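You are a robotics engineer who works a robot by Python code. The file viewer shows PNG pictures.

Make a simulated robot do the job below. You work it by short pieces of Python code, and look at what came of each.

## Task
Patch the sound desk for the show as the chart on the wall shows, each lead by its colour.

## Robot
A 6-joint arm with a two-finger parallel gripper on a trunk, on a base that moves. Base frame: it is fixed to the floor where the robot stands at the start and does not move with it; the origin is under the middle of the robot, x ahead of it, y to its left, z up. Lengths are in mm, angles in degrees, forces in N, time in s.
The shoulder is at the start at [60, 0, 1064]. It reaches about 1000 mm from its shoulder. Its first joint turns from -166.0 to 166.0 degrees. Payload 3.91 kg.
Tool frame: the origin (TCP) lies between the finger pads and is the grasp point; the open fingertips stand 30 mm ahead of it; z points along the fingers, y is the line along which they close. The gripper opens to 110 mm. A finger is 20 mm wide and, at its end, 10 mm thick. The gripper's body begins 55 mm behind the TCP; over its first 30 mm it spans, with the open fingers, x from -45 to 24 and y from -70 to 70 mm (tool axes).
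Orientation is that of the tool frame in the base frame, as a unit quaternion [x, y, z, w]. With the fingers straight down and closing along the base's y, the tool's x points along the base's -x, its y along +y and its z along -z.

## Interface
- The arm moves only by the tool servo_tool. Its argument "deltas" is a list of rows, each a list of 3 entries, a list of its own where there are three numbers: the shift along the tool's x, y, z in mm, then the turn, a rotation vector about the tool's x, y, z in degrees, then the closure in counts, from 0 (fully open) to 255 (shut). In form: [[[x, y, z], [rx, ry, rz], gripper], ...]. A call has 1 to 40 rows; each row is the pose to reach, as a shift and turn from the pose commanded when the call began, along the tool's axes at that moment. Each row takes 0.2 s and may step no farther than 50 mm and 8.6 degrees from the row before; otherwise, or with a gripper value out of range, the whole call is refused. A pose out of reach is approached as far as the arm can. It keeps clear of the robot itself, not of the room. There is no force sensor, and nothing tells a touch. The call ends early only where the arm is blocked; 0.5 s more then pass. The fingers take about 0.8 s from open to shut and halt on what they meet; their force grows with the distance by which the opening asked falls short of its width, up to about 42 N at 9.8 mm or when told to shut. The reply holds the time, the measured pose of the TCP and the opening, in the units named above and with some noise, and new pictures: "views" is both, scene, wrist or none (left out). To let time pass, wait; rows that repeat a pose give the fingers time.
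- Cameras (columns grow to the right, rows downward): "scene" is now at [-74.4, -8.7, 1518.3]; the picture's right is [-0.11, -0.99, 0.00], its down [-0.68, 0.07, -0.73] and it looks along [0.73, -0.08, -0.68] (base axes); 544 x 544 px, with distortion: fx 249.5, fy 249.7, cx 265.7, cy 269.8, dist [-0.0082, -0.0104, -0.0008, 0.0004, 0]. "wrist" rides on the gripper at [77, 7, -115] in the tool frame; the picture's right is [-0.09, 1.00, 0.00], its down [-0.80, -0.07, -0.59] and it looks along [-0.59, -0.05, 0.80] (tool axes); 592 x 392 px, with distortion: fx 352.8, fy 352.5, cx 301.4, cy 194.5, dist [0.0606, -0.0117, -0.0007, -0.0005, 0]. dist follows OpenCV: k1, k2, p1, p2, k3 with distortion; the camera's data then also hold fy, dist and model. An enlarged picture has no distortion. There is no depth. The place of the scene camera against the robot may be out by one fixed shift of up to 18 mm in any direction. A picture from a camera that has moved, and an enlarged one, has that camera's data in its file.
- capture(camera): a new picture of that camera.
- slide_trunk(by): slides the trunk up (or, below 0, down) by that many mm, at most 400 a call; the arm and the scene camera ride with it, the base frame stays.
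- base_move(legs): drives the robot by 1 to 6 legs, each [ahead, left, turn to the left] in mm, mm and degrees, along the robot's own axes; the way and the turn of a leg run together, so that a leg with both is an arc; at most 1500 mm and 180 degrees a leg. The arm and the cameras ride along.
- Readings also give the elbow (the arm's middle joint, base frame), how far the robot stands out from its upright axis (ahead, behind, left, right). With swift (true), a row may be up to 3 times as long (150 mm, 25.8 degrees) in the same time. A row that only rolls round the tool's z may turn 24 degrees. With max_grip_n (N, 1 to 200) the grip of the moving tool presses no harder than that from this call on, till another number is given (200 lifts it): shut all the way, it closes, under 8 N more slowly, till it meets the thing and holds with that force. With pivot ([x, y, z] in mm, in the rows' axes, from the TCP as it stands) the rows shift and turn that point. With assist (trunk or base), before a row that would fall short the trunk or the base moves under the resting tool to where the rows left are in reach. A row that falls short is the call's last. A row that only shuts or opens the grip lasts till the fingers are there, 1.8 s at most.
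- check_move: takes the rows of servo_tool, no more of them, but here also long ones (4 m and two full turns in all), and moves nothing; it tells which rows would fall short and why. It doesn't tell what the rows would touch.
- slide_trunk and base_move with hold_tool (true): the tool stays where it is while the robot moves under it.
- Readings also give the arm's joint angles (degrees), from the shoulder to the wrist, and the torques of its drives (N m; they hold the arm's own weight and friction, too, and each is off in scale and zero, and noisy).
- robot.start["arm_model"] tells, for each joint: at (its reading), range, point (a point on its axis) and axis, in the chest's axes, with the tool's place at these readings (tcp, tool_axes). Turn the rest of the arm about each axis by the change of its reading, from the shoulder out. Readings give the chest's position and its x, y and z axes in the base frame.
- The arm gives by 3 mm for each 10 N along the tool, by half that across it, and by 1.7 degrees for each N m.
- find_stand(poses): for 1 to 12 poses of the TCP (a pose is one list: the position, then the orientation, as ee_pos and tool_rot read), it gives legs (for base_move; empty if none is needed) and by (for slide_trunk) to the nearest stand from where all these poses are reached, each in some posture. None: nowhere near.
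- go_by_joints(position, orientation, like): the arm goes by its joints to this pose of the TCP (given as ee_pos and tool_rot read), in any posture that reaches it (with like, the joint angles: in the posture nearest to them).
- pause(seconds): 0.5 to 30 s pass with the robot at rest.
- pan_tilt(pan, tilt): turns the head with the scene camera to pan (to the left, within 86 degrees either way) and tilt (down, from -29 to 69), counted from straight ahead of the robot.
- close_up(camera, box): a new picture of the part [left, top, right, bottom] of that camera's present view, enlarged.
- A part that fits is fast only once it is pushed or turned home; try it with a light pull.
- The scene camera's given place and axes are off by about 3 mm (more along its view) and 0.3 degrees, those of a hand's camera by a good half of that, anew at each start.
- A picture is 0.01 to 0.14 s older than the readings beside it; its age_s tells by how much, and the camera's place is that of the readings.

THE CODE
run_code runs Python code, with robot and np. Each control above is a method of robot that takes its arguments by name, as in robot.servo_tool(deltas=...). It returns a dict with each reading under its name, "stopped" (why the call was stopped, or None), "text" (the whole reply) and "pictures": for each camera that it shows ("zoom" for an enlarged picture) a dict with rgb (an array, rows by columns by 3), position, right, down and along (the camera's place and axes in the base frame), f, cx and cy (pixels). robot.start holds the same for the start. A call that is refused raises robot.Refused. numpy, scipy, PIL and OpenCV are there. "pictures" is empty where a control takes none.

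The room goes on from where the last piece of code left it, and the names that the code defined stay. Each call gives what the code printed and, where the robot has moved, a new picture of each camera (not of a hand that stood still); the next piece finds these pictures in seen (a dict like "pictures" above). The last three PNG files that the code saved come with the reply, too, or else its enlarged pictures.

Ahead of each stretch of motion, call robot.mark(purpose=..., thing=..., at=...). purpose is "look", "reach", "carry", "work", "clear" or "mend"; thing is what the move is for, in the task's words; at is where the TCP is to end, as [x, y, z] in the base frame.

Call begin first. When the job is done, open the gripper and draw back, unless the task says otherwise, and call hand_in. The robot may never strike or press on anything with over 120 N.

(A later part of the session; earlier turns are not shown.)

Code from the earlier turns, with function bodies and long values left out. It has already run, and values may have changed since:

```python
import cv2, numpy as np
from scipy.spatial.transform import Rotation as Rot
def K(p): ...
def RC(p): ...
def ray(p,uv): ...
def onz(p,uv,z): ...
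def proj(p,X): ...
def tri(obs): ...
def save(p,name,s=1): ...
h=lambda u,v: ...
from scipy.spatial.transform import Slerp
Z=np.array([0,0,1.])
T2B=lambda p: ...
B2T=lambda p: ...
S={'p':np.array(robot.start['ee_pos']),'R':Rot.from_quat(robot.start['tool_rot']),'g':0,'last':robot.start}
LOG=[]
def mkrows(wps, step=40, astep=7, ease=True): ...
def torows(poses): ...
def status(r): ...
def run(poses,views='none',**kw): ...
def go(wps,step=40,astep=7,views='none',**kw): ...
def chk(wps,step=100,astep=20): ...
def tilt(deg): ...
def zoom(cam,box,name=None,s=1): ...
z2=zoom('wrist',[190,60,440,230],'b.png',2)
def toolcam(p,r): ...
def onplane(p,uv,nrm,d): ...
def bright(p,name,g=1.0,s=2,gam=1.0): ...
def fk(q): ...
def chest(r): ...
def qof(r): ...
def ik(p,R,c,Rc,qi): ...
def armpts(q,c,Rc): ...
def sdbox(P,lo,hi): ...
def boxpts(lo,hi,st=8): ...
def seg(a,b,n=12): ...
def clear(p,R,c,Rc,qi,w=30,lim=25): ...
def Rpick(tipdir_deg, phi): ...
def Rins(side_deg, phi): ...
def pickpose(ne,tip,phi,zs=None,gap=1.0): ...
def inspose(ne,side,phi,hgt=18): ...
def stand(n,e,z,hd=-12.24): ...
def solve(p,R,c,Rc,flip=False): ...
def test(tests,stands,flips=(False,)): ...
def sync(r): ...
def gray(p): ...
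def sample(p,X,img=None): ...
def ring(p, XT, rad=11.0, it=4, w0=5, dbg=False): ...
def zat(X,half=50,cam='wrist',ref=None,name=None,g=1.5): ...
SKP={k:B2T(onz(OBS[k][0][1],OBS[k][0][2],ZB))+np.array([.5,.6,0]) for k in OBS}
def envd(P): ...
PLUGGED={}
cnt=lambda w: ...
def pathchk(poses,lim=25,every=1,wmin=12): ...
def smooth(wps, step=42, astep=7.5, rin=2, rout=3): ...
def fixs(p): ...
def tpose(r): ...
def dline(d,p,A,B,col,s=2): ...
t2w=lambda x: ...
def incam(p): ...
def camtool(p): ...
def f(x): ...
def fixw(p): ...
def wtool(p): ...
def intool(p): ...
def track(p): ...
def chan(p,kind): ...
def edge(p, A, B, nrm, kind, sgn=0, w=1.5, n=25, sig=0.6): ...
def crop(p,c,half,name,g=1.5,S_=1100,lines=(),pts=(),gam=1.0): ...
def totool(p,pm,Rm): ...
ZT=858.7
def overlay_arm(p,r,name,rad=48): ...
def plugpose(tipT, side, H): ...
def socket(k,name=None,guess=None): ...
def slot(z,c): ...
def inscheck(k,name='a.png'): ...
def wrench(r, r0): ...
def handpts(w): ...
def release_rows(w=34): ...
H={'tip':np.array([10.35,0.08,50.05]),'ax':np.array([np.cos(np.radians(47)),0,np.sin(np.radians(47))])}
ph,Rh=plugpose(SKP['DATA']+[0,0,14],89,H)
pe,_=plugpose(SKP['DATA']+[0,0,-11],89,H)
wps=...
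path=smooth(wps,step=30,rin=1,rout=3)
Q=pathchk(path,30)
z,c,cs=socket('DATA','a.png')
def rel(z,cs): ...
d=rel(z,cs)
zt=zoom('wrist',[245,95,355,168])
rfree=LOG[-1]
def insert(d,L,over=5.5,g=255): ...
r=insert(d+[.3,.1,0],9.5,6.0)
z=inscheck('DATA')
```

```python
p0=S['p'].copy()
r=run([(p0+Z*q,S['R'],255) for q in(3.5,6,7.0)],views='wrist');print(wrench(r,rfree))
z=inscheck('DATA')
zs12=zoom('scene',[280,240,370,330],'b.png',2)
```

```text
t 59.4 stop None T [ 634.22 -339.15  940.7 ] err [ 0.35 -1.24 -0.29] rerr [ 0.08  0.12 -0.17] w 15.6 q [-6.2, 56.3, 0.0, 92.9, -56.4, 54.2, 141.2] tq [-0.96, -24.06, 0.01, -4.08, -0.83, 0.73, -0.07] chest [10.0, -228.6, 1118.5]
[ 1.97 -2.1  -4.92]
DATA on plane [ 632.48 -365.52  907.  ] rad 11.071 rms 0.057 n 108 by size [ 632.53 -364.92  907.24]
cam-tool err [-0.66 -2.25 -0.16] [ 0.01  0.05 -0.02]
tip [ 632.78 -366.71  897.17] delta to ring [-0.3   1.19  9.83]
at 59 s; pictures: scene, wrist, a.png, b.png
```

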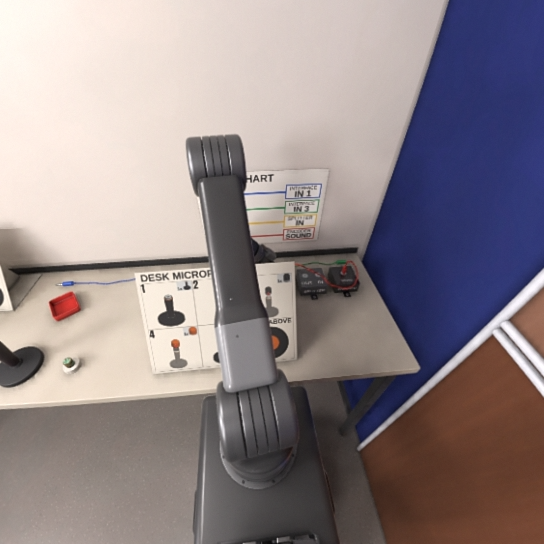

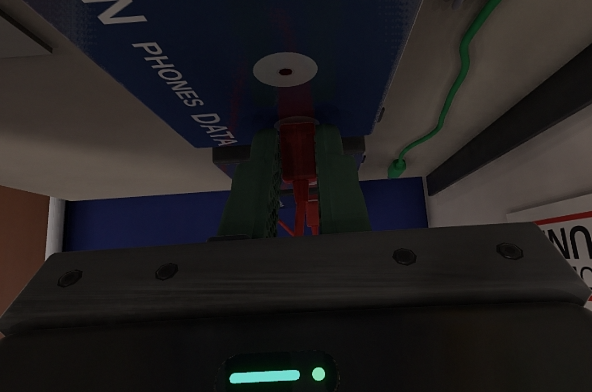

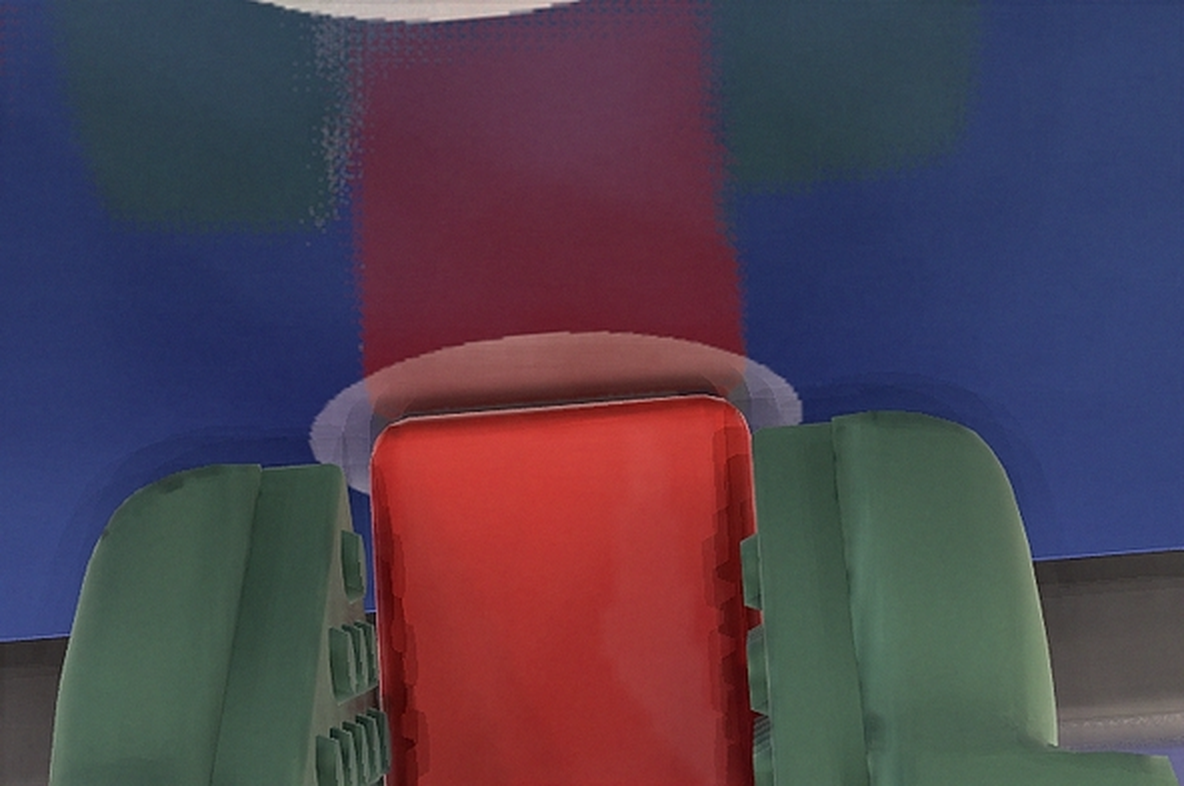

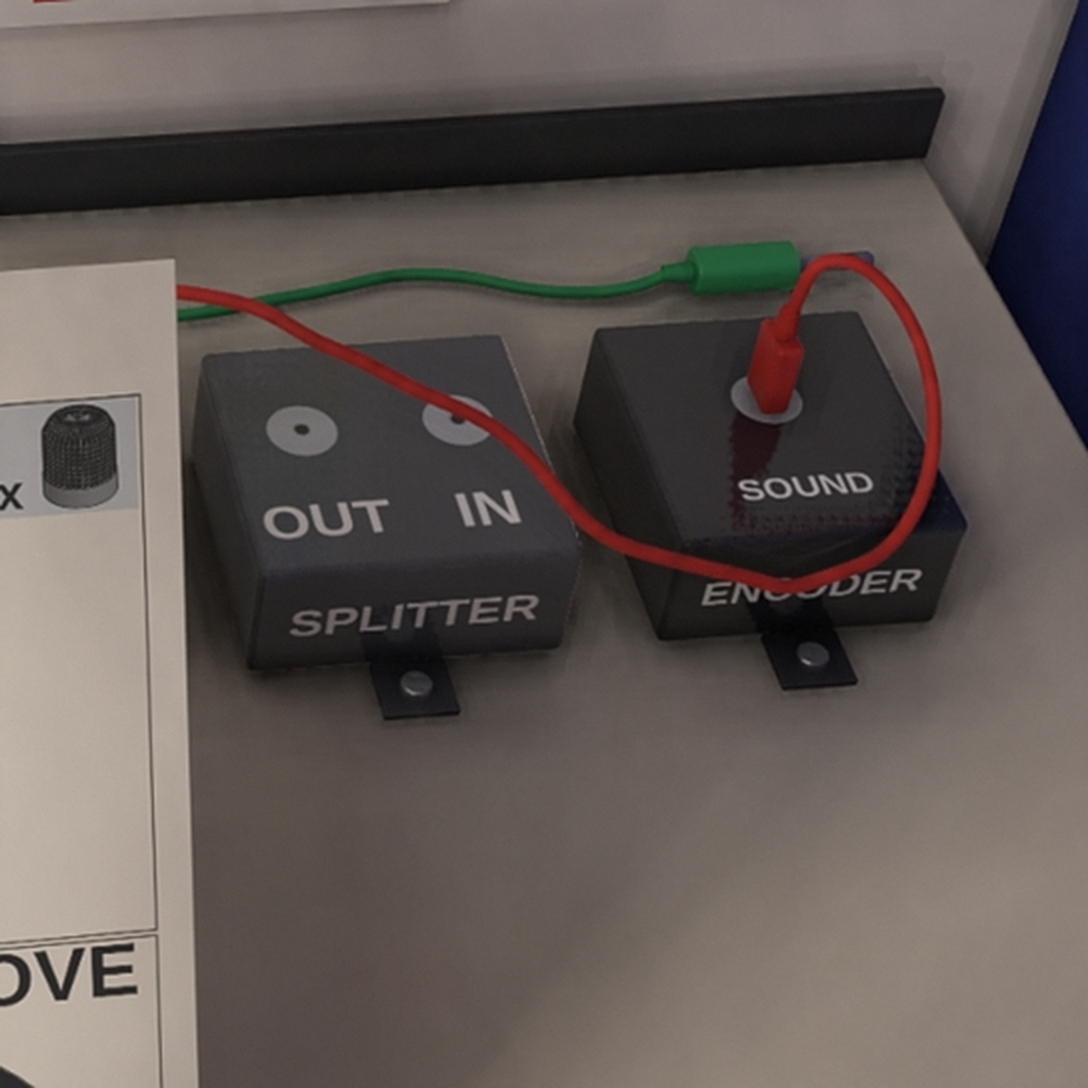

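```python
PLUGGED['DATA']=(SKP['DATA'],37)
for nm,uv in[('tip',(1045,495)),('b0',(1010,497)),('b1',(927,502))]:print(nm,B2T(onz(fixw(z2),h(*uv),864.5)))
for uv in[(800,580),(850,580),(905,588),(960,580),(1020,562),(1100,538)]:print('blue',B2T(onz(fixw(z2),h(*uv),861)))
c,Rc=chest(S['last'])
for phi in(45,48,50):
    for az in(89,95):
        p,R=pickpose((712,159),az,phi);q=solve(p,R,c,Rc);print(phi,az,clear(p,R,c,Rc,q,w=22,lim=35))
Hy={'tip':np.array([13,0,53.]),'ax':np.array([np.cos(np.radians(48)),0,np.sin(np.radians(48))])}
for az in(55,60,70,89,170,-170):
    p,R=plugpose(SKP['SPL']+[0,0,-14],az,Hy);q=solve(p,R,c,Rc);print('SPL',az,clear(p,R,c,Rc,q,w=12,lim=35))
```

```text
tip [714.55 191.28 864.5 ]
b0 [714.37 179.15 864.5 ]
b1 [714.06 150.27 864.5 ]
blue [742.14 105.84 861.  ]
blue [743.48 123.83 861.  ]
blue [748.12 143.62 861.  ]
blue [746.43 163.32 861.  ]
blue [740.96 184.54 861.  ]
blue [733.77 212.46 861.  ]
45 89 (array([-23.89,  69.4 ,  53.53,  55.98,  50.55,  79.97]), {'finger-table': 1.0, 'finger-stage': 24.3, 'body-stage': 4.3, 'wrist-stage': 34.2})
45 95 (array([-23.53,  70.9 ,  49.99,  53.68,  56.14,  78.17]), {'finger-table': 1.0, 'finger-stage': 24.3, 'body-wall': 27.6, 'body-stage': 6.0, 'wrist-wall': 31.1, 'fore-wall': 22.6})
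48 89 (array([-22.8 ,  69.93,  53.69,  60.03,  51.58,  76.21]), {'finger-table': 1.0, 'finger-stage': 20.2, 'body-stage': 0.2, 'wrist-stage': 28.7, 'fore-wall': 32.3})
48 95 (array([-22.48,  71.49,  49.98,  57.28,  57.25,  75.08]), {'finger-table': 1.0, 'finger-stage': 20.7, 'body-wall': 27.1, 'body-stage': 3.1, 'wrist-wall': 30.2, 'wrist-stage': 34.3, 'fore-wall': 17.9})
50 89 (array([-22.09,  70.34,  53.77,  62.64,  52.38,  73.81]), {'finger-table': 1.0, 'finger-stage': 17.5, 'body-stage': 0.2, 'wrist-stage': 25.0, 'fore-wall': 29.6})
50 95 (array([-21.8 ,  71.93,  49.94,  59.61,  58.08,  73.1 ]), {'finger-table': 1.0, 'finger-stage': 18.6, 'body-wall': 26.9, 'body-stage': 0.9, 'wrist-wall': 29.6, 'wrist-stage': 31.0, 'fore-wall': 15.0})
SPL 55 (array([  8.28,  64.15,  69.78, -38.84,  72.56, 137.73]), {'finger-split': 5.1, 'body-plugDATA': 30.3, 'cam-wall': 33.4, 'wrist-wall': 28.2, 'fore-wall': 28.2})
SPL 60 (array([  7.93,  62.93,  73.2 , -41.76,  68.76, 136.59]), {'finger-split': 5.1, 'body-plugDATA': 30.6})
SPL 70 (array([  7.63,  60.55,  80.02, -48.37,  61.09, 135.03]), {'finger-split': 5.1, 'body-plugDATA': 30.8})
SPL 89 (array([  9.11,  56.44,  92.45, -65.54,  46.77, 135.58]), {'finger-split': 5.1, 'body-plugDATA': 32.0, 'cam-plugDATA': 28.2, 'fore-card': 14.2})
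SPL 170 (array([  34.67,   47.78,   92.39,   88.56,   16.21, -107.34]), {'finger-split': 5.1})
SPL -170 (array([  37.94,   49.94,   87.03,   70.33,   31.84, -106.64]), {'finger-split': 5.1})
at 59 s; pictures: none, as the robot has not moved
```

```python
pg,Rg=pickpose((714.3,159),91,45)
hov=pg+Z*38
p0,R0_=S['p'].copy(),S['R']
def withrelease(wps,w=32,**kw):
    g0=S['g'];S['g']=cnt(w);path=[(S['p'].copy(),S['R'],cnt(w))]+smooth(wps,**kw);S['g']=g0;return path
path=withrelease([(p0-R0_.apply([0,0,35])+Z*8,R0_,cnt(32)),(T2B([645,-190,1030]),Rpick(90,-22),cnt(30)),(T2B([690,30,1030]),Rpick(90,18),cnt(26)),(T2B([712,135,975]),Rpick(91,42),cnt(24)),(hov,Rg,cnt(24))],rin=1,rout=2)
Q=pathchk(path,25)
robot.mark(purpose='reach',thing='yellow lead, left plug',at=pg.tolist())
r=run(path,views='both');V12=r['pictures'];track(V12['wrist'])
zy1=fixw(zat(T2B([714,170,864]),60,name='a.png',g=1.2))
```

```text
17 rows {'finger-iface': (5.2, 0), 'finger-plugDATA': (4.7, 0), 'fore-card': (14.0, 0)}
 qend [-24.  66.  53.  53.  54.  82.] min [-25.  44.  53. -56.  54.  82.] max [ -7.  66.  93.  53.  61. 142.] maxstep [3. 4. 4. 9. 2. 7.] min|q5| 54.0
t 64.3 stop None T [713.49 144.45 925.7 ] err [-1.05 -0.41 -0.28] rerr [-0.18 -0.04  0.15] w 24.9 q [-23.5, 66.1, 0.0, 53.3, 53.4, 54.2, 82.0] tq [0.14, -28.1, -0.66, -6.78, 0.22, 0.05, -0.08] chest [10.1, -226.8, 1117.7]
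cam-tool err [-1.87 -1.79 -0.15] [-0.14 -0.01 -0.02]
at 64 s; pictures: scene, wrist, a.png
```

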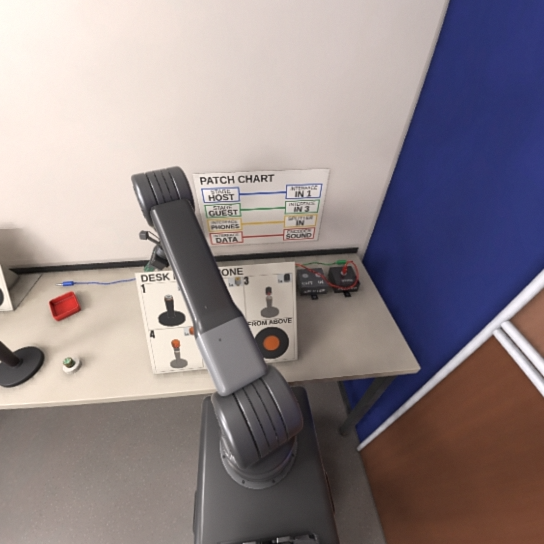

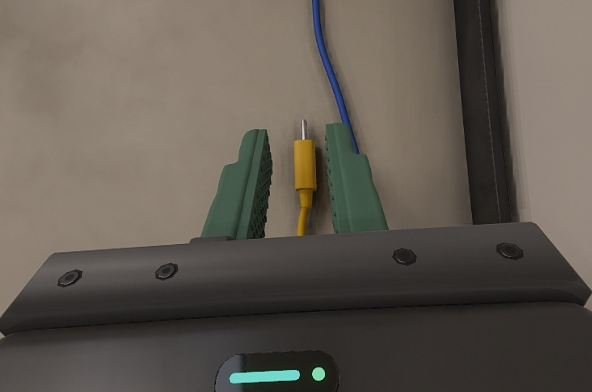

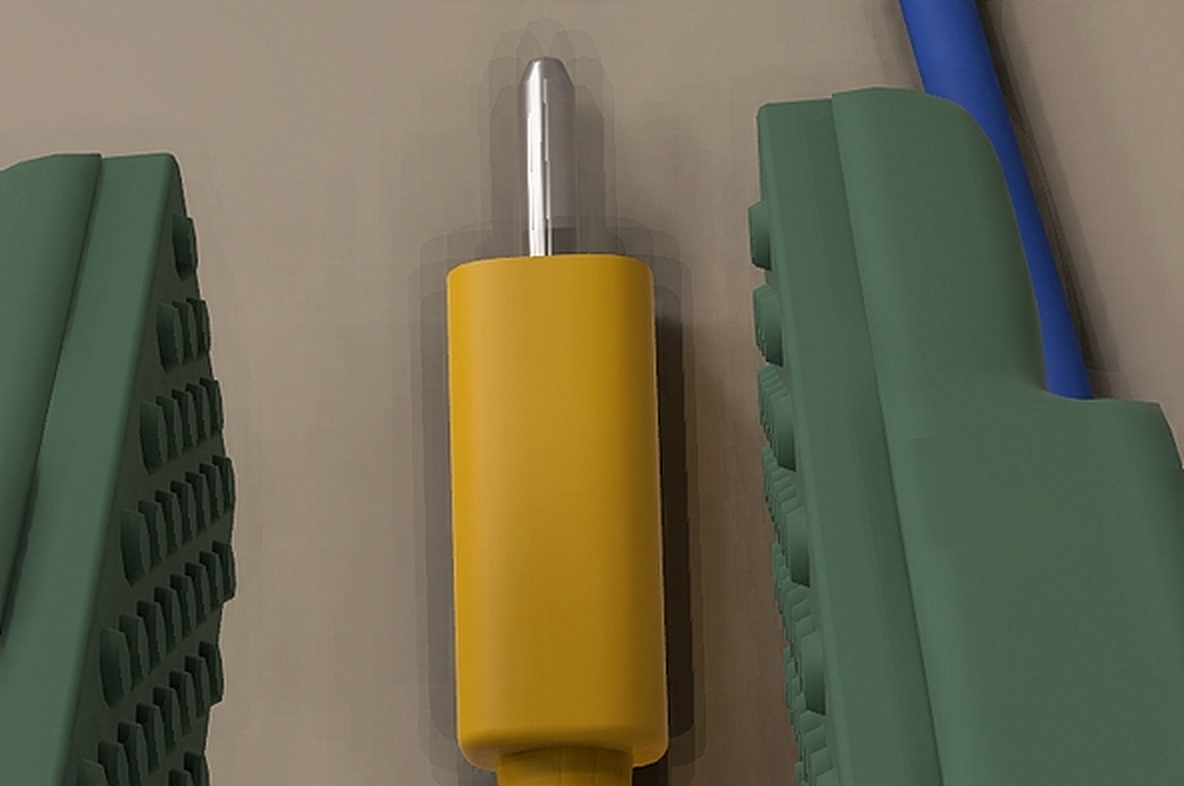

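```python
def jack(p,tipuv,rearuv,zax,w,pin,Lp,Lb,kind,quiet=False):
    # lying jack plug: fit centre line, widths, front face and tip on the plane of its axis
    T=B2T(onz(p,tipuv,zax));B=B2T(onz(p,rearuv,zax));d=T-B;d/=np.linalg.norm(d)
    for it in range(2):
        y=np.array([d[1],-d[0],0]);up=np.array([0,0,.207*w]);a=T-d*(Lp+3);b=T-d*(Lp+Lb-4)
        ww=[2.5,1][it]
        o1=edge(p,T2B(a+y*w/2+up),T2B(b+y*w/2+up),T2B(y),kind,-1,w=ww);o2=edge(p,T2B(a-y*w/2+up),T2B(b-y*w/2+up),T2B(-y),kind,-1,w=ww)
        s=-np.linspace(Lp+3,Lp+Lb-4,25);ok=~np.isnan(o1+o2);k=np.polyfit(s[ok],((o1-o2)/2)[ok],1);W=w+np.nanmedian(o1+o2)
        T=T+y*k[1];d=d+y*k[0];d/=np.linalg.norm(d)
    y=np.array([d[1],-d[0],0]);up=np.array([0,0,w/2]);F=T-d*Lp
    of=np.nanmedian(edge(p,T2B(F+up-y*1.5),T2B(F+up+y*1.5),T2B(d),kind,-1,w=3.5));F=F+d*of
    Bk=F-d*Lb;ob=edge(p,T2B(Bk+up-y*1.5),T2B(Bk+up+y*1.5),T2B(d),'gray',-1,w=3.5)
    a=T-d*4;b=T-d*(Lp-4)
    o1=edge(p,T2B(a+y*pin/2),T2B(b+y*pin/2),T2B(y),'gray',0,w=.5);o2=edge(p,T2B(a-y*pin/2),T2B(b-y*pin/2),T2B(-y),'gray',0,w=.5)
    az=np.degrees(np.arctan2(d[1],d[0]))
    if not quiet: print('tip',T,'front',F,'az %.2f w %.2f pinlen %.2f bodylen %.2f pin %.2f'%(az,W,(T-F)@d,Lb-np.nanmedian(ob),pin+np.nanmedian(o1+o2)))
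    return dict(tip=T,front=F,d=d,az=az,w=W)
J=jack(zy1,h(546,58),h(563,755),ZT+6,12,3.5,14,28,'yellow')
print([B2T(onz(zy1,h(*uv),861)) for uv in[(940,10),(1068,390)]],B2T(onz(fixw(V12['wrist']),(471,200),ZT)))
```

```text
code57:17: RuntimeWarning: All-NaN slice encountered
  if not quiet: print('tip',T,'front',F,'az %.2f w %.2f pinlen %.2f bodylen %.2f pin %.2f'%(az,W,(T-F)@d,Lb-np.nanmedian(ob),pin+np.nanmedian(o1+o2)))
tip [714.21 191.47 864.7 ] front [713.93 177.47 864.7 ] az 88.86 w 12.02 pinlen 14.00 bodylen nan pin 2.96
[array([738.05, 194.24, 861.  ]), array([744.12, 170.2 , 861.  ])] [805.96 139.46 858.7 ]
at 64 s; pictures: none, as the robot has not moved
```

```python
def grasp(p,J,back,phi,wopen,gap=1.0,az=None,step=18):
    pm,Rm=wtool(p);cn=B2T(pm+Rm.apply([-10,0,30]))
    G=J['front']-J['d']*back;Rg=Rpick(J['az'] if az is None else az,phi)
    delta=np.array([G[0],G[1],ZT+gap])-cn;print('delta',delta)
    pg=S['p']+S['R'].apply([-10,0,30])+T2B(delta)-Rg.apply([-10,0,30])
    path=smooth([(pg,Rg,cnt(wopen))],step=step,rin=1,rout=2);path+=[(pg,Rg,cnt(wopen-3)),(pg,Rg,255)]
    return path
path=grasp(zy1,J,18.5,45,22,az=89.5);pathchk(path,12)
r=run(path,views='wrist');V13=r['pictures'];pmG,RmG=track(V13['wrist']);print('corner',B2T(pmG+RmG.apply([-10,0,30])))
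zy2=fixw(zoom('wrist',[230,85,370,178]));bright(zy2,'a.png',1.2)
```

```text
delta [  1.13   1.83 -37.82]
6 rows {'finger-table': (1.2, 3), 'body-stage': (6.4, 3)}
 qend [-24.  70.  52.  55.  51.  80.] min [-24.  67.  52.  54.  51.  80.] max [-24.  70.  53.  55.  54.  82.] maxstep [0. 1. 0. 1. 1. 1.] min|q5| 51.0
t 66.1 stop None T [715.24 143.5  888.4 ] err [-0.07 -3.19  0.23] rerr [-0.13  0.23 -0.09] w 10.8 q [-23.5, 69.6, 0.0, 52.6, 55.4, 51.6, 80.2] tq [-0.38, -28.19, 0.01, -6.33, 0.15, 0.19, -0.02] chest [10.1, -226.8, 1117.7]
cam-tool err [-0.86 -2.43 -0.94] [-0.19  0.15 -0.1 ]
corner [714.52 158.31 858.9 ]
at 66 s; pictures: scene, wrist, a.png
```

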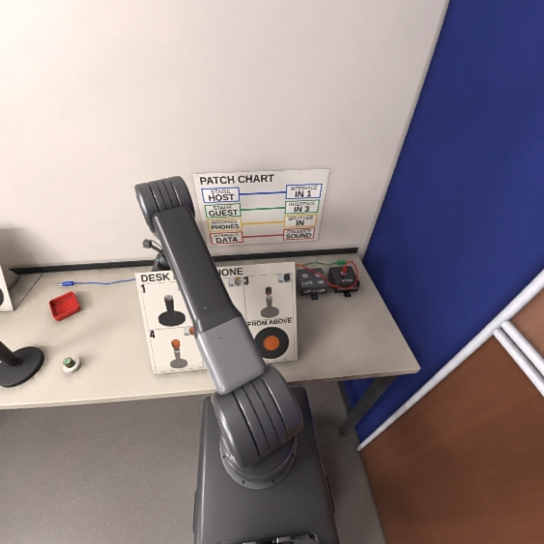

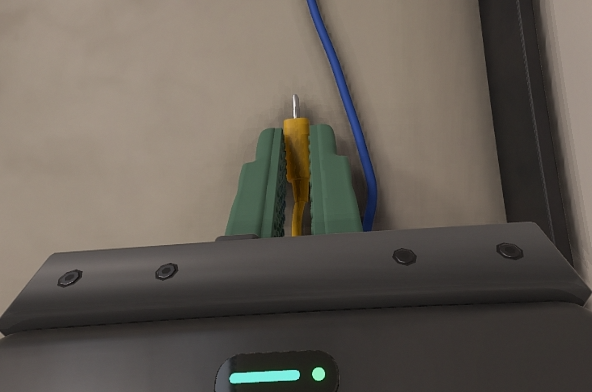

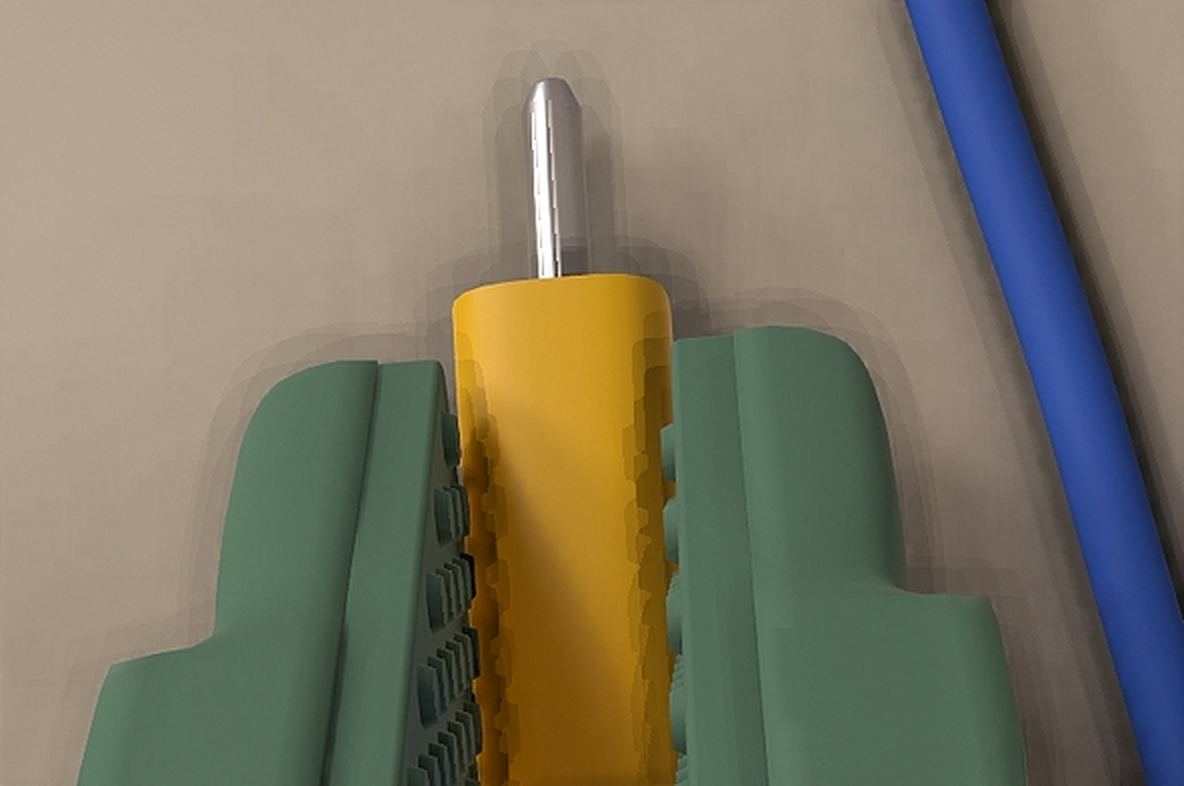

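```python
def inhand(p,tipuv,w,Lp,kind,phi,zax=None,seg_=(1.2,3.2)):
    zax=ZT+w/2 if zax is None else zax
    pm,Rm=wtool(p);d=B2T(Rm.apply([np.cos(np.radians(phi)),0,np.sin(np.radians(phi))]));d[2]=0;d/=np.linalg.norm(d);y=np.array([d[1],-d[0],0])
    T=B2T(onz(p,tipuv,zax));up=np.array([0,0,.207*w]);a=T-d*(Lp+seg_[0]);b=T-d*(Lp+seg_[1])
    o1=edge(p,T2B(a+y*w/2+up),T2B(b+y*w/2+up),T2B(y),kind,-1,w=1.);o2=edge(p,T2B(a-y*w/2+up),T2B(b-y*w/2+up),T2B(-y),kind,-1,w=1.)
    W=w+np.median(o1+o2);dist=p['position'][2]-zax-up[2];F=T-d*Lp;u2=np.array([0,0,w/2])
    of=np.median(edge(p,T2B(F+u2-y*1.5),T2B(F+u2+y*1.5),T2B(d),kind,-1,w=3))
    print('W %.3f -> dz %.2f; off %.2f; pinlen %.2f'%(W,-dist*(w/W-1),np.median(o1-o2)/2,Lp-of),'tipT',T)
    for dz in(0,-dist*(w/W-1)): print(' tip tool',Rm.inv().apply(onz(p,tipuv,zax+dz)-pm))
    return Rm.inv().apply(onz(p,tipuv,zax)-pm),Rm.inv().apply(T2B(d))
tp,axx=inhand(zy2,h(551,79),12.02,14,'yellow',45);print(axx)
def zv(path,k=3):
    P=[S['p']]*k+[p for p,_,_ in path]+[path[-1][0]]*k;Rr=[S['R']]*k+[R for _,R,_ in path]+[path[-1][1]]*k
    out=[]
    for i in range(len(path)+k):
        out.append(((P[i]+P[i+k])/2,Slerp([0,1],Rot.concatenate([Rr[i],Rr[i+k]]))(.5),path[-1][2]))
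    return out
Rf=Rins(60,45)
wps=[(T2B([708,105,1020]),Rpick(90,33),255),(T2B([695,-40,1150]),Rpick(89,5),255),(T2B([685,-210,1230]),Rpick(85,-20),255),(T2B([680,-275,1330]),Rpick(80,-32),255),(T2B([640,-340,1420]),Rpick(75,-40),255),(T2B([540,-450,1420]),Rpick(68,-45),255),(T2B([420,-490,1370]),Rf,255)]
path=zv(smooth(wps,step=42,rin=1,rout=3));Q=pathchk(path,25)
```

```text
W 12.060 -> dz 0.52; off -0.12; pinlen 14.00 tipT [715.04 190.97 864.71]
 tip tool [17.27  0.16 48.9 ]
 tip tool [17.47  0.19 48.36]
[ 0.71 -0.    0.7 ]
31 rows {'finger-table': (11.0, 0), 'body-stage': (16.4, 0)}
 qend [ 14.  12.  83. -43.  98. 104.] min [-25.  12.  46. -44.  52.  82.] max [ 14.  69.  83.  54. 111. 112.] maxstep [3. 4. 6. 7. 4. 6.] min|q5| 52.0
at 66 s; pictures: none, as the robot has not moved
```

```python
H={'tip':np.array([17.1,0.17,48.4]),'ax':axx*[1,0,1]}
wps[-1]=(T2B([400,-480,1365]),Rf,255)
path=zv(smooth(wps,step=42,rin=1,rout=3));Q=pathchk(path,25)
robot.mark(purpose='carry',thing='yellow lead, plug for SPLITTER IN',at=wps[-1][0].tolist())
r=run(path,views='both');V14=r['pictures'];track(V14['wrist'])
zy3=zoom('wrist',[230,85,370,178]);bright(zy3,'a.png',2)
zs13=zoom('scene',[260,150,480,370],'b.png',2)
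```

```text
31 rows {'finger-table': (11.2, 0), 'body-stage': (16.5, 0)}
 qend [ 14.   9.  86. -43.  98. 106.] min [-25.   9.  45. -44.  52.  82.] max [ 14.  68.  86.  54. 111. 112.] maxstep [3. 4. 6. 7. 4. 6.] min|q5| 52.0
t 73.2 stop None T [ 399.47 -481.05 1365.6 ] err [-0.53 -1.05  0.6 ] rerr [-0.16 -0.19  0.09] w 10.8 q [13.4, 9.1, 0.0, 86.4, -43.2, 97.4, 105.8] tq [0.0, -9.62, -0.02, -8.72, -1.38, 0.31, -0.02] chest [7.4, -228.7, 1118.6]
cam-tool err [-1.29 -1.2   0.2 ] [ 0.02 -0.13  0.1 ]
at 74 s; pictures: scene, wrist, a.png, b.png
```

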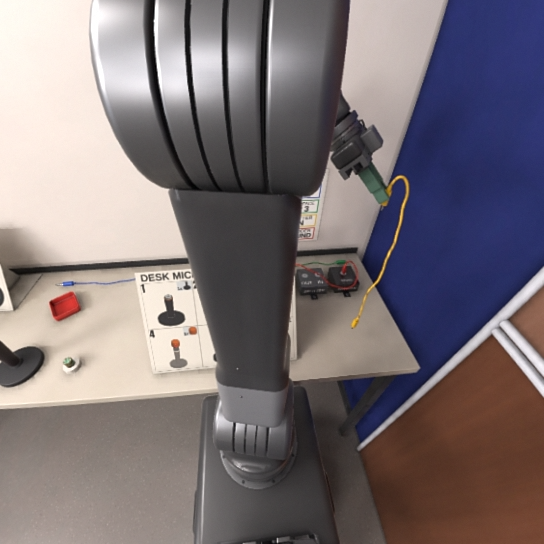

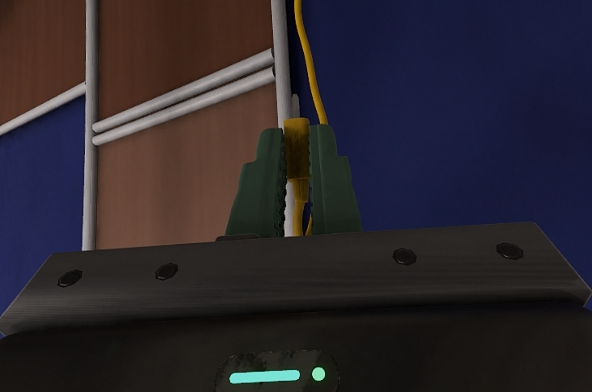

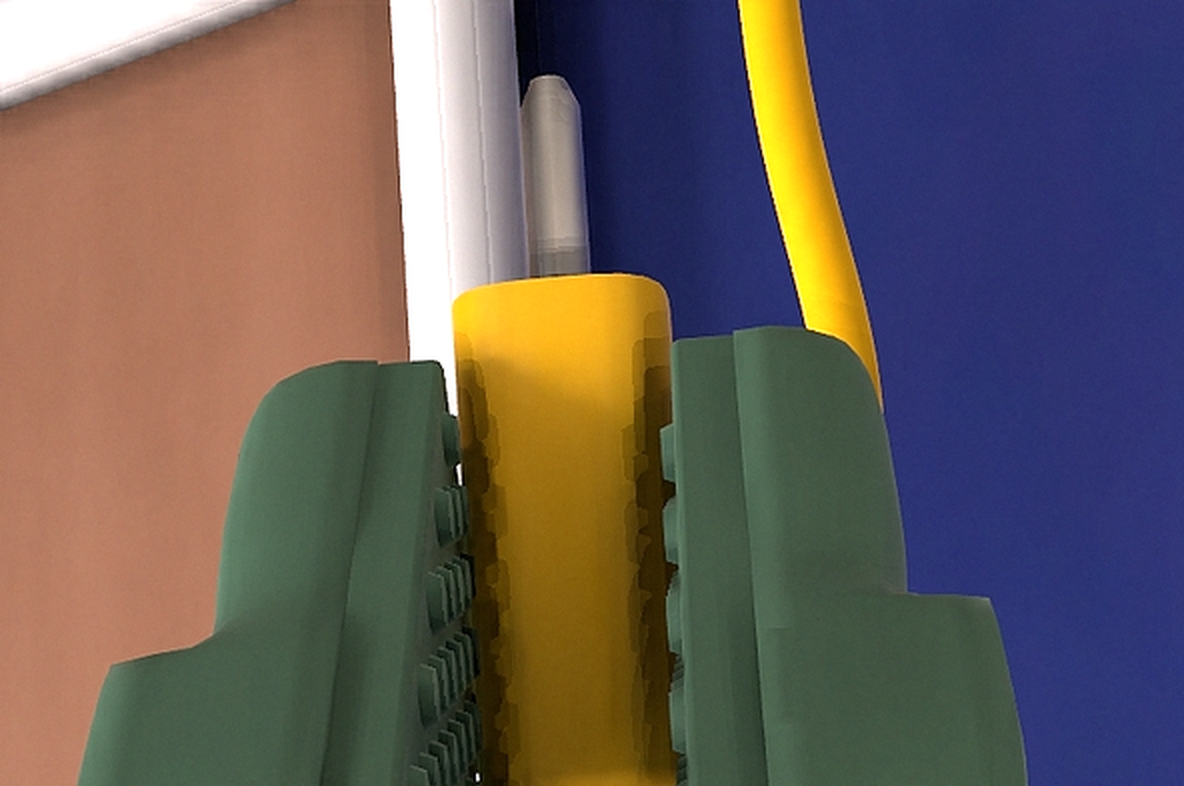

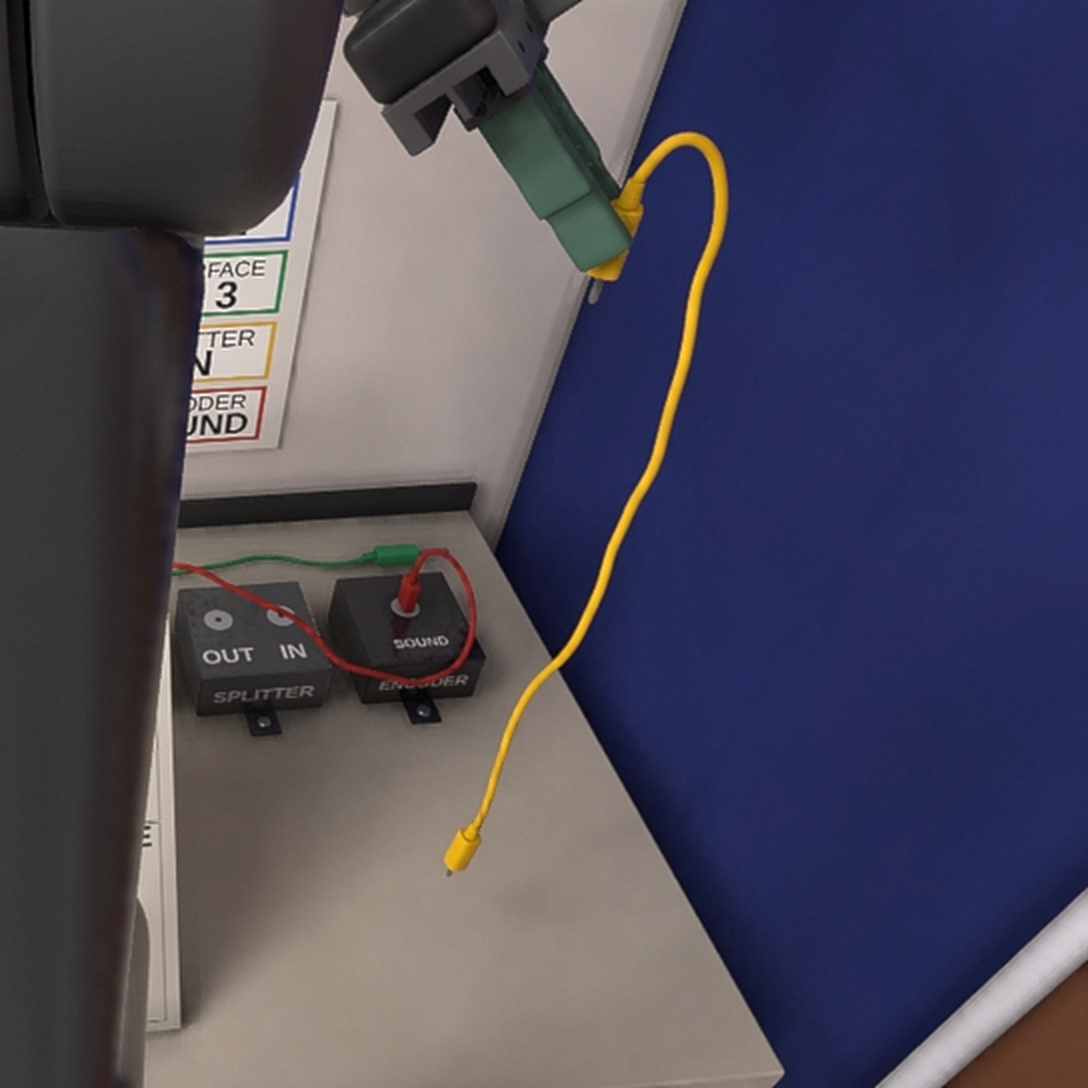

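```python
ph,Rh=plugpose(SKP['SPL']+[0,0,25],60,H);pe,_=plugpose(SKP['SPL']+[0,0,-14],60,H)
wps=[(T2B([385,-478,1290]),Rh,255),(T2B([480,-474,1225]),Rh,255),(T2B([590,-474,1120]),Rh,255),(ph+Z*40,Rh,255),(ph,Rh,255)]
path=smooth(wps,step=36,rin=2,rout=3);Q=pathchk(path,30)
robot.mark(purpose='carry',thing='yellow lead, plug for SPLITTER IN',at=pe.tolist())
r=run(path,views='both');V15=r['pictures']
z,c,cs=socket('SPL','a.png');d=rel(z,cs)
zy3=zoom('wrist',[230,85,370,178]);bright(zy3,'b.png',2)
zs14=zoom('scene',[260,220,420,380],'c.png',2)
```

```text
17 rows {}
 qend [  8.  61.  73. -43.  73. 135.] min [  7.   8.  72. -43.  73. 107.] max [ 13.  61.  99. -42.  97. 135.] maxstep [1. 5. 5. 0. 4. 4.] min|q5| 73.0
t 78.7 stop None T [ 637.4  -475.99  979.6 ] err [-2.61 -0.49  1.36] rerr [-0.03 -0.04  0.06] w 10.8 q [7.9, 60.1, 0.0, 73.3, -43.4, 72.9, 135.4] tq [0.28, -25.34, -0.53, -5.57, -0.89, 0.65, -0.04] chest [9.9, -227.9, 1117.5]
SPL on plane [ 630.68 -494.66  907.  ] rad 10.940 rms 0.034 n 180 by size [ 629.99 -495.74  906.19]
cam-tool err [-2.13 -3.11  0.45] [ 0.03 -0.23 -0.02]
tip [ 627.06 -497.96  932.39] delta [  2.93   2.21 -26.2 ] axis [0.004, 0.0006, -1.0] y [0.8659, -0.5003, 0.0032]
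at 79 s; pictures: scene, wrist, a.png, b.png, c.png
```

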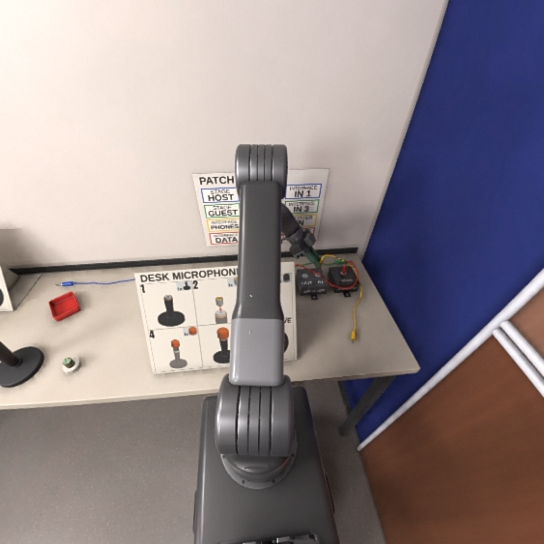

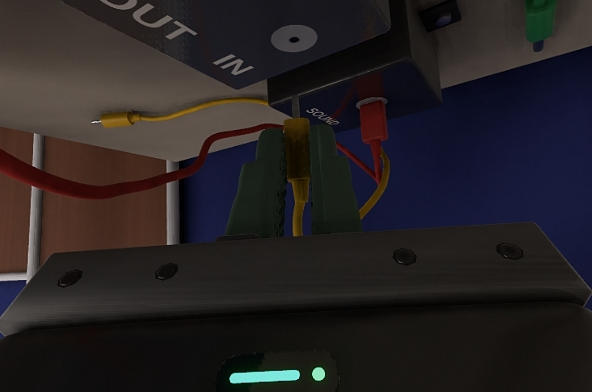

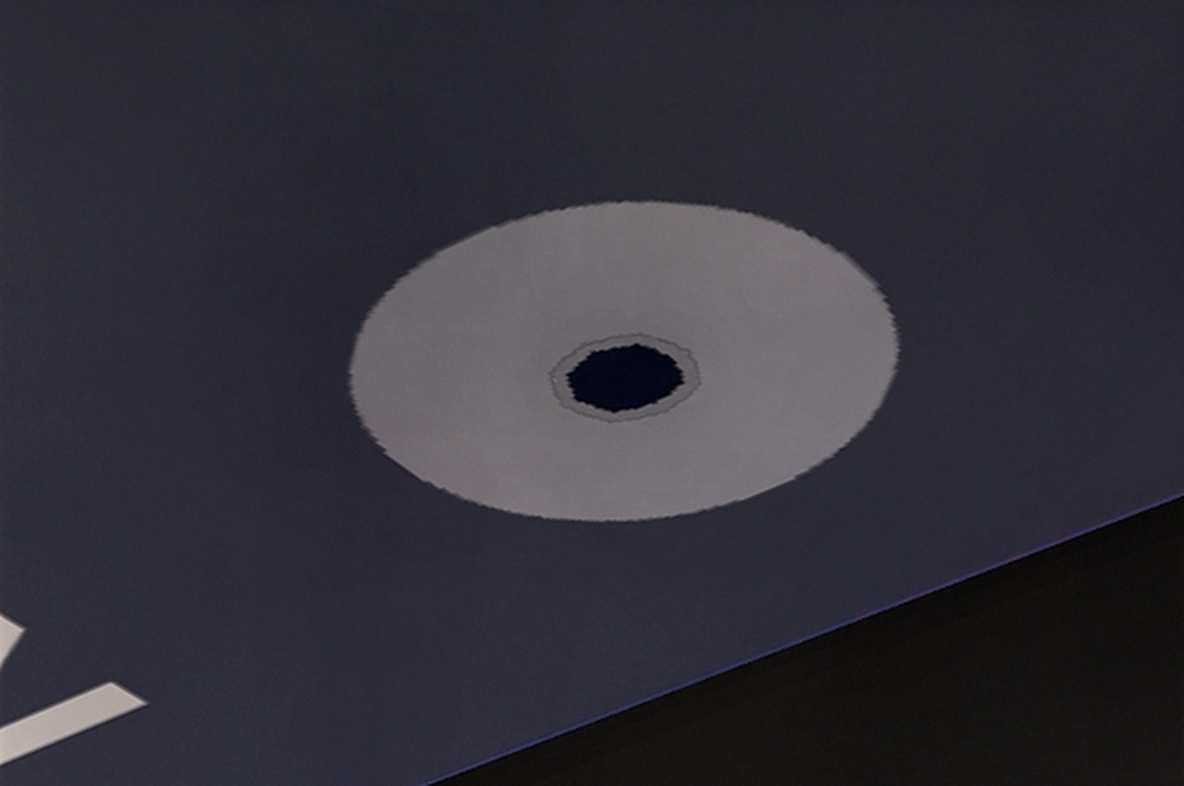

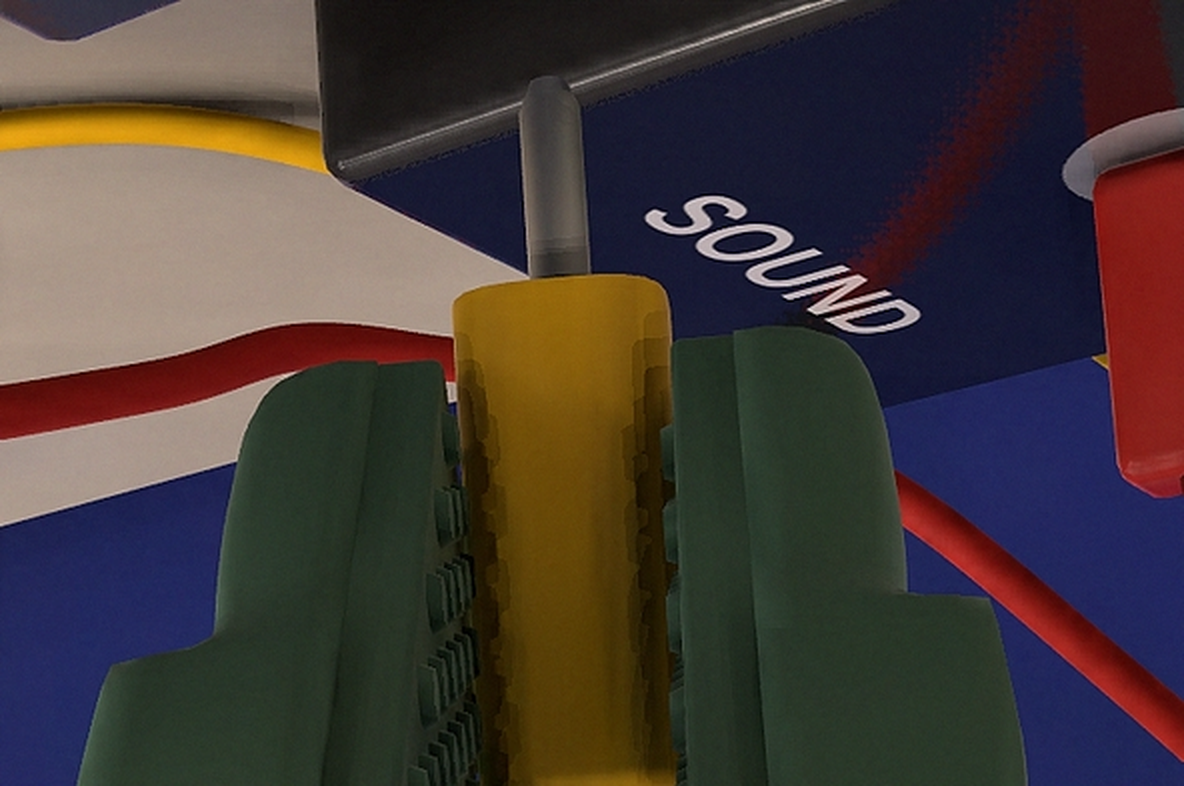

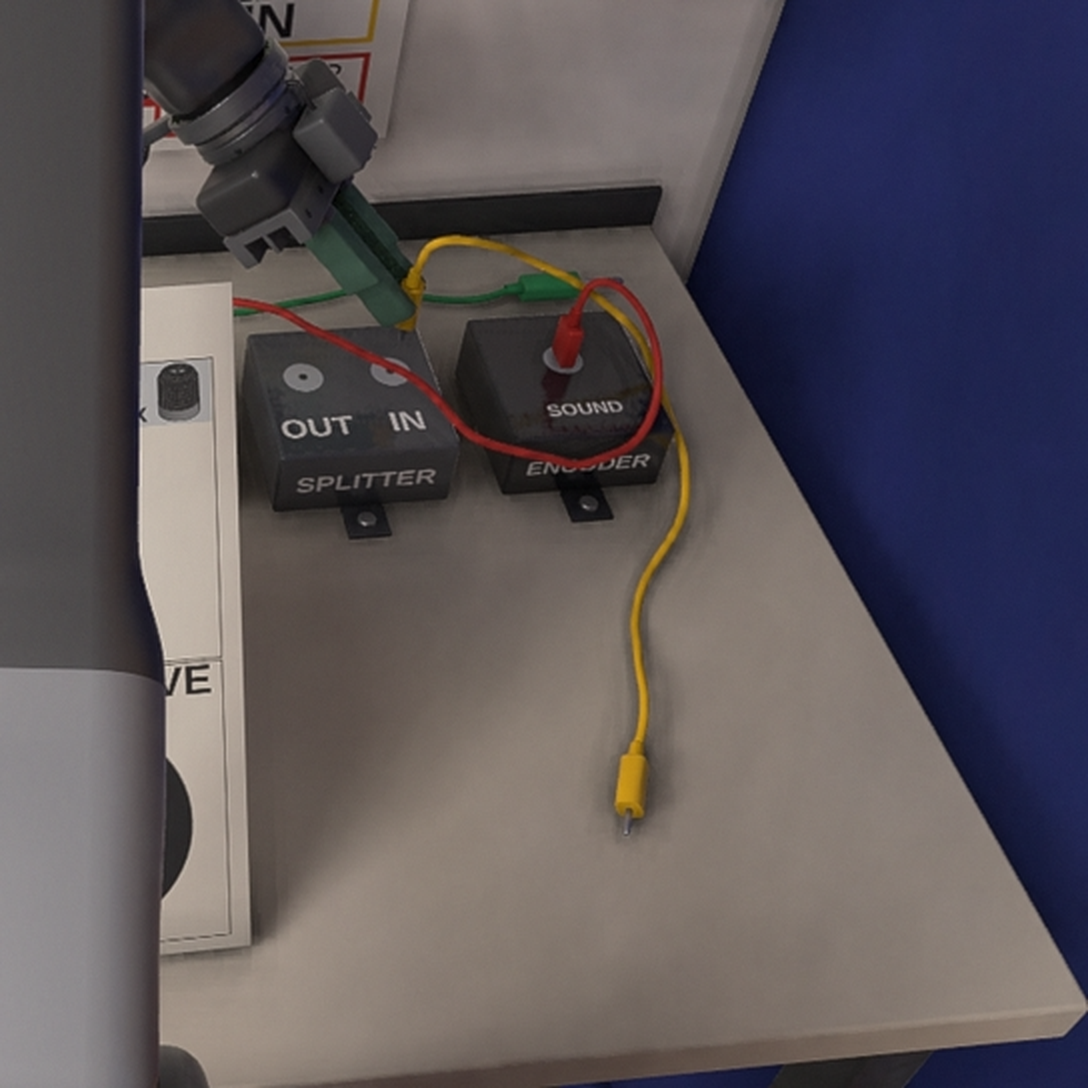

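```python
rfree=LOG[-1]
def start(d,depth=3.0):
    p0=S['p'].copy();lat=np.array([d[0],d[1],0]);hgt=-d[2]
    zs=[(.6,hgt*.3),(1,hgt*.62),(1,hgt-3),(1,hgt),(1,hgt+depth)]
    return run([(p0+T2B(lat*a-[0,0,b]),S['R'],255) for a,b in zs],views='wrist')
def inscheck(k,name='a.png',box=(240,65,360,145)):
    z,c,cs=socket(k)
    pm,Rm=track(z);tip=B2T(pm+Rm.apply(H['tip']));print('ring(by size) - tip',cs-tip,'force',wrench(S['last'],rfree))
    zt=zoom('wrist',box);bright(zt,name,2);return cs-tip
robot.mark(purpose='work',thing='yellow lead, plug into SPLITTER IN',at=(S['p']+T2B(d+[0,0,-14])).tolist())
r=start(d+[.2,.1,0],3.5);d=inscheck('SPL')
```

```text
t 80.0 stop None T [ 643.3 -474.4  951.2] err [ 0.16 -1.22  2.66] rerr [-0.41  0.19  0.03] w 10.8 q [7.5, 63.3, 0.0, 72.4, -44.0, 71.8, 137.4] tq [-1.84, -21.98, -0.04, -4.28, 0.08, -0.68, 0.02] chest [8.8, -228.8, 1117.6]
SPL on plane [ 628.48 -496.82  907.  ] rad 11.101 rms 0.034 n 171 by size [ 629.05 -495.95  907.45]
cam-tool err [-2.19 -2.74  3.95] [-0.41  0.09 -0.1 ]
ring(by size) - tip [-0.8  -0.34  1.04] force [-0.15 -3.97  5.95]
at 80 s; pictures: scene, wrist, a.png
```

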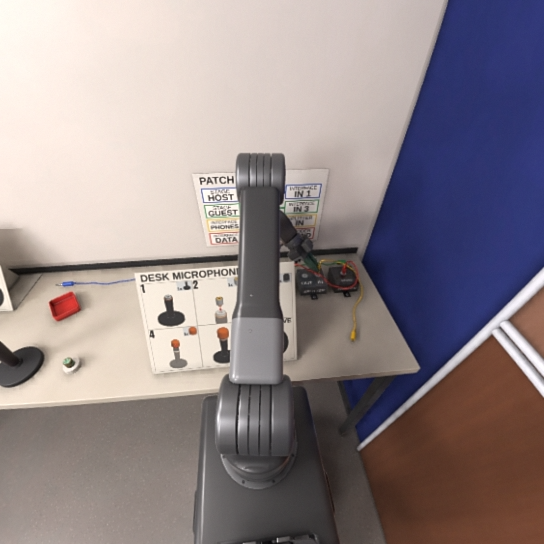

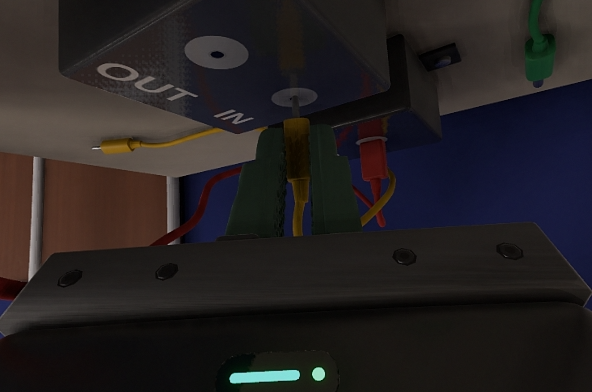

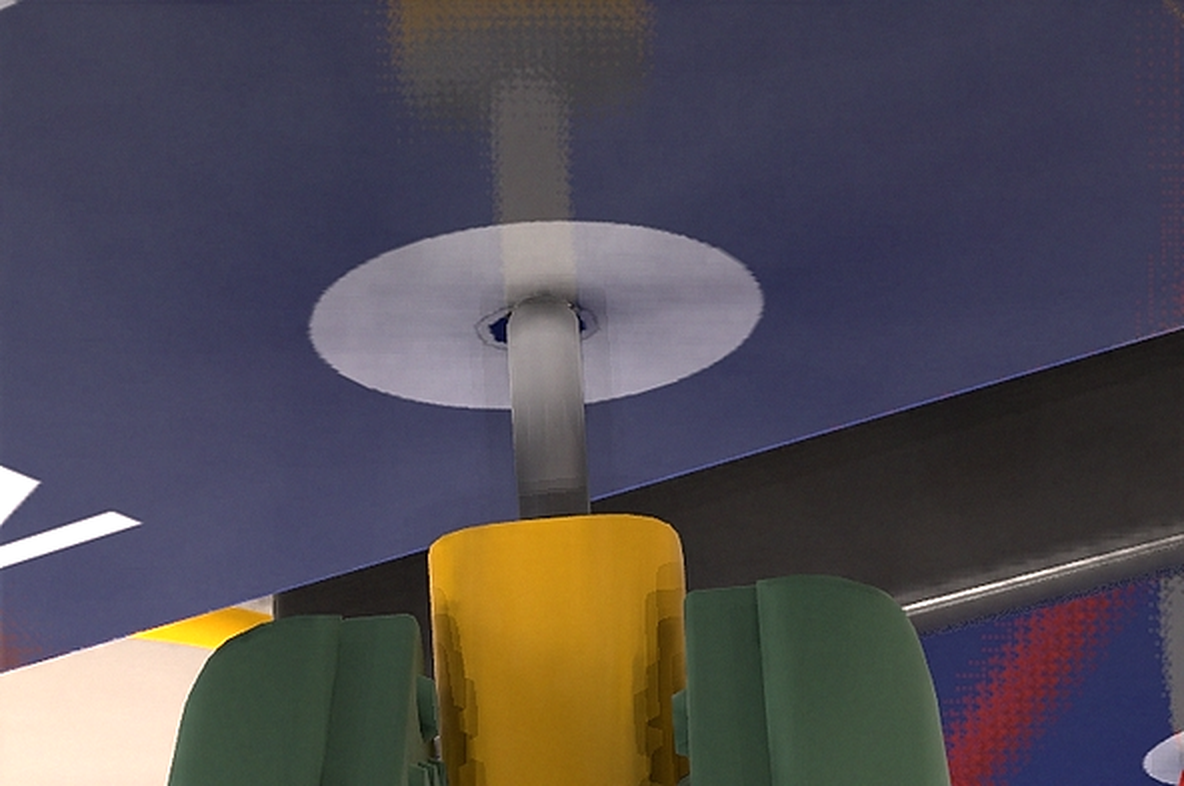

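```python
ref=fixw(robot.capture(camera='wrist')['pictures']['wrist'])
res={}
for k in('SPL','OUT'):
    z=fixw(zat(T2B(SKP[k]),50,ref=ref));c,rad,rms,n=ring(z,SKP[k],it=5);res[k]=(c,rad);print(k,c,rad,rms,n)
sp=np.linalg.norm(res['SPL'][0]-res['OUT'][0]);print(sp,res['SPL'][1]*50/sp,res['OUT'][1]*50/sp)
z=fixw(zat(T2B(SKP['SPL']),30,ref=ref));c=res['SPL'][0]
pm,Rm=wtool(z);tipw=pm+Rm.apply(H['tip'])
an=np.linspace(0,2*np.pi,13)
f=crop(z,proj(z,T2B(c)),70,'a.png',2.2,pts=[(T2B(c),(255,0,0)),(tipw,(0,255,0))]+[(T2B(c+[r_*np.cos(a),r_*np.sin(a),0]),(255,255,0)) for a in an for r_ in(1.75,3)])
```

```text
SPL [ 628.53 -496.68  907.  ] 11.088037668202325 0.03512772753753635 171
OUT [ 629.35 -446.63  907.  ] 11.109379820001962 0.03516950006395773 180
50.058153061987205 11.075156582856708 11.096473941263048
at 80 s; pictures: a.png
```

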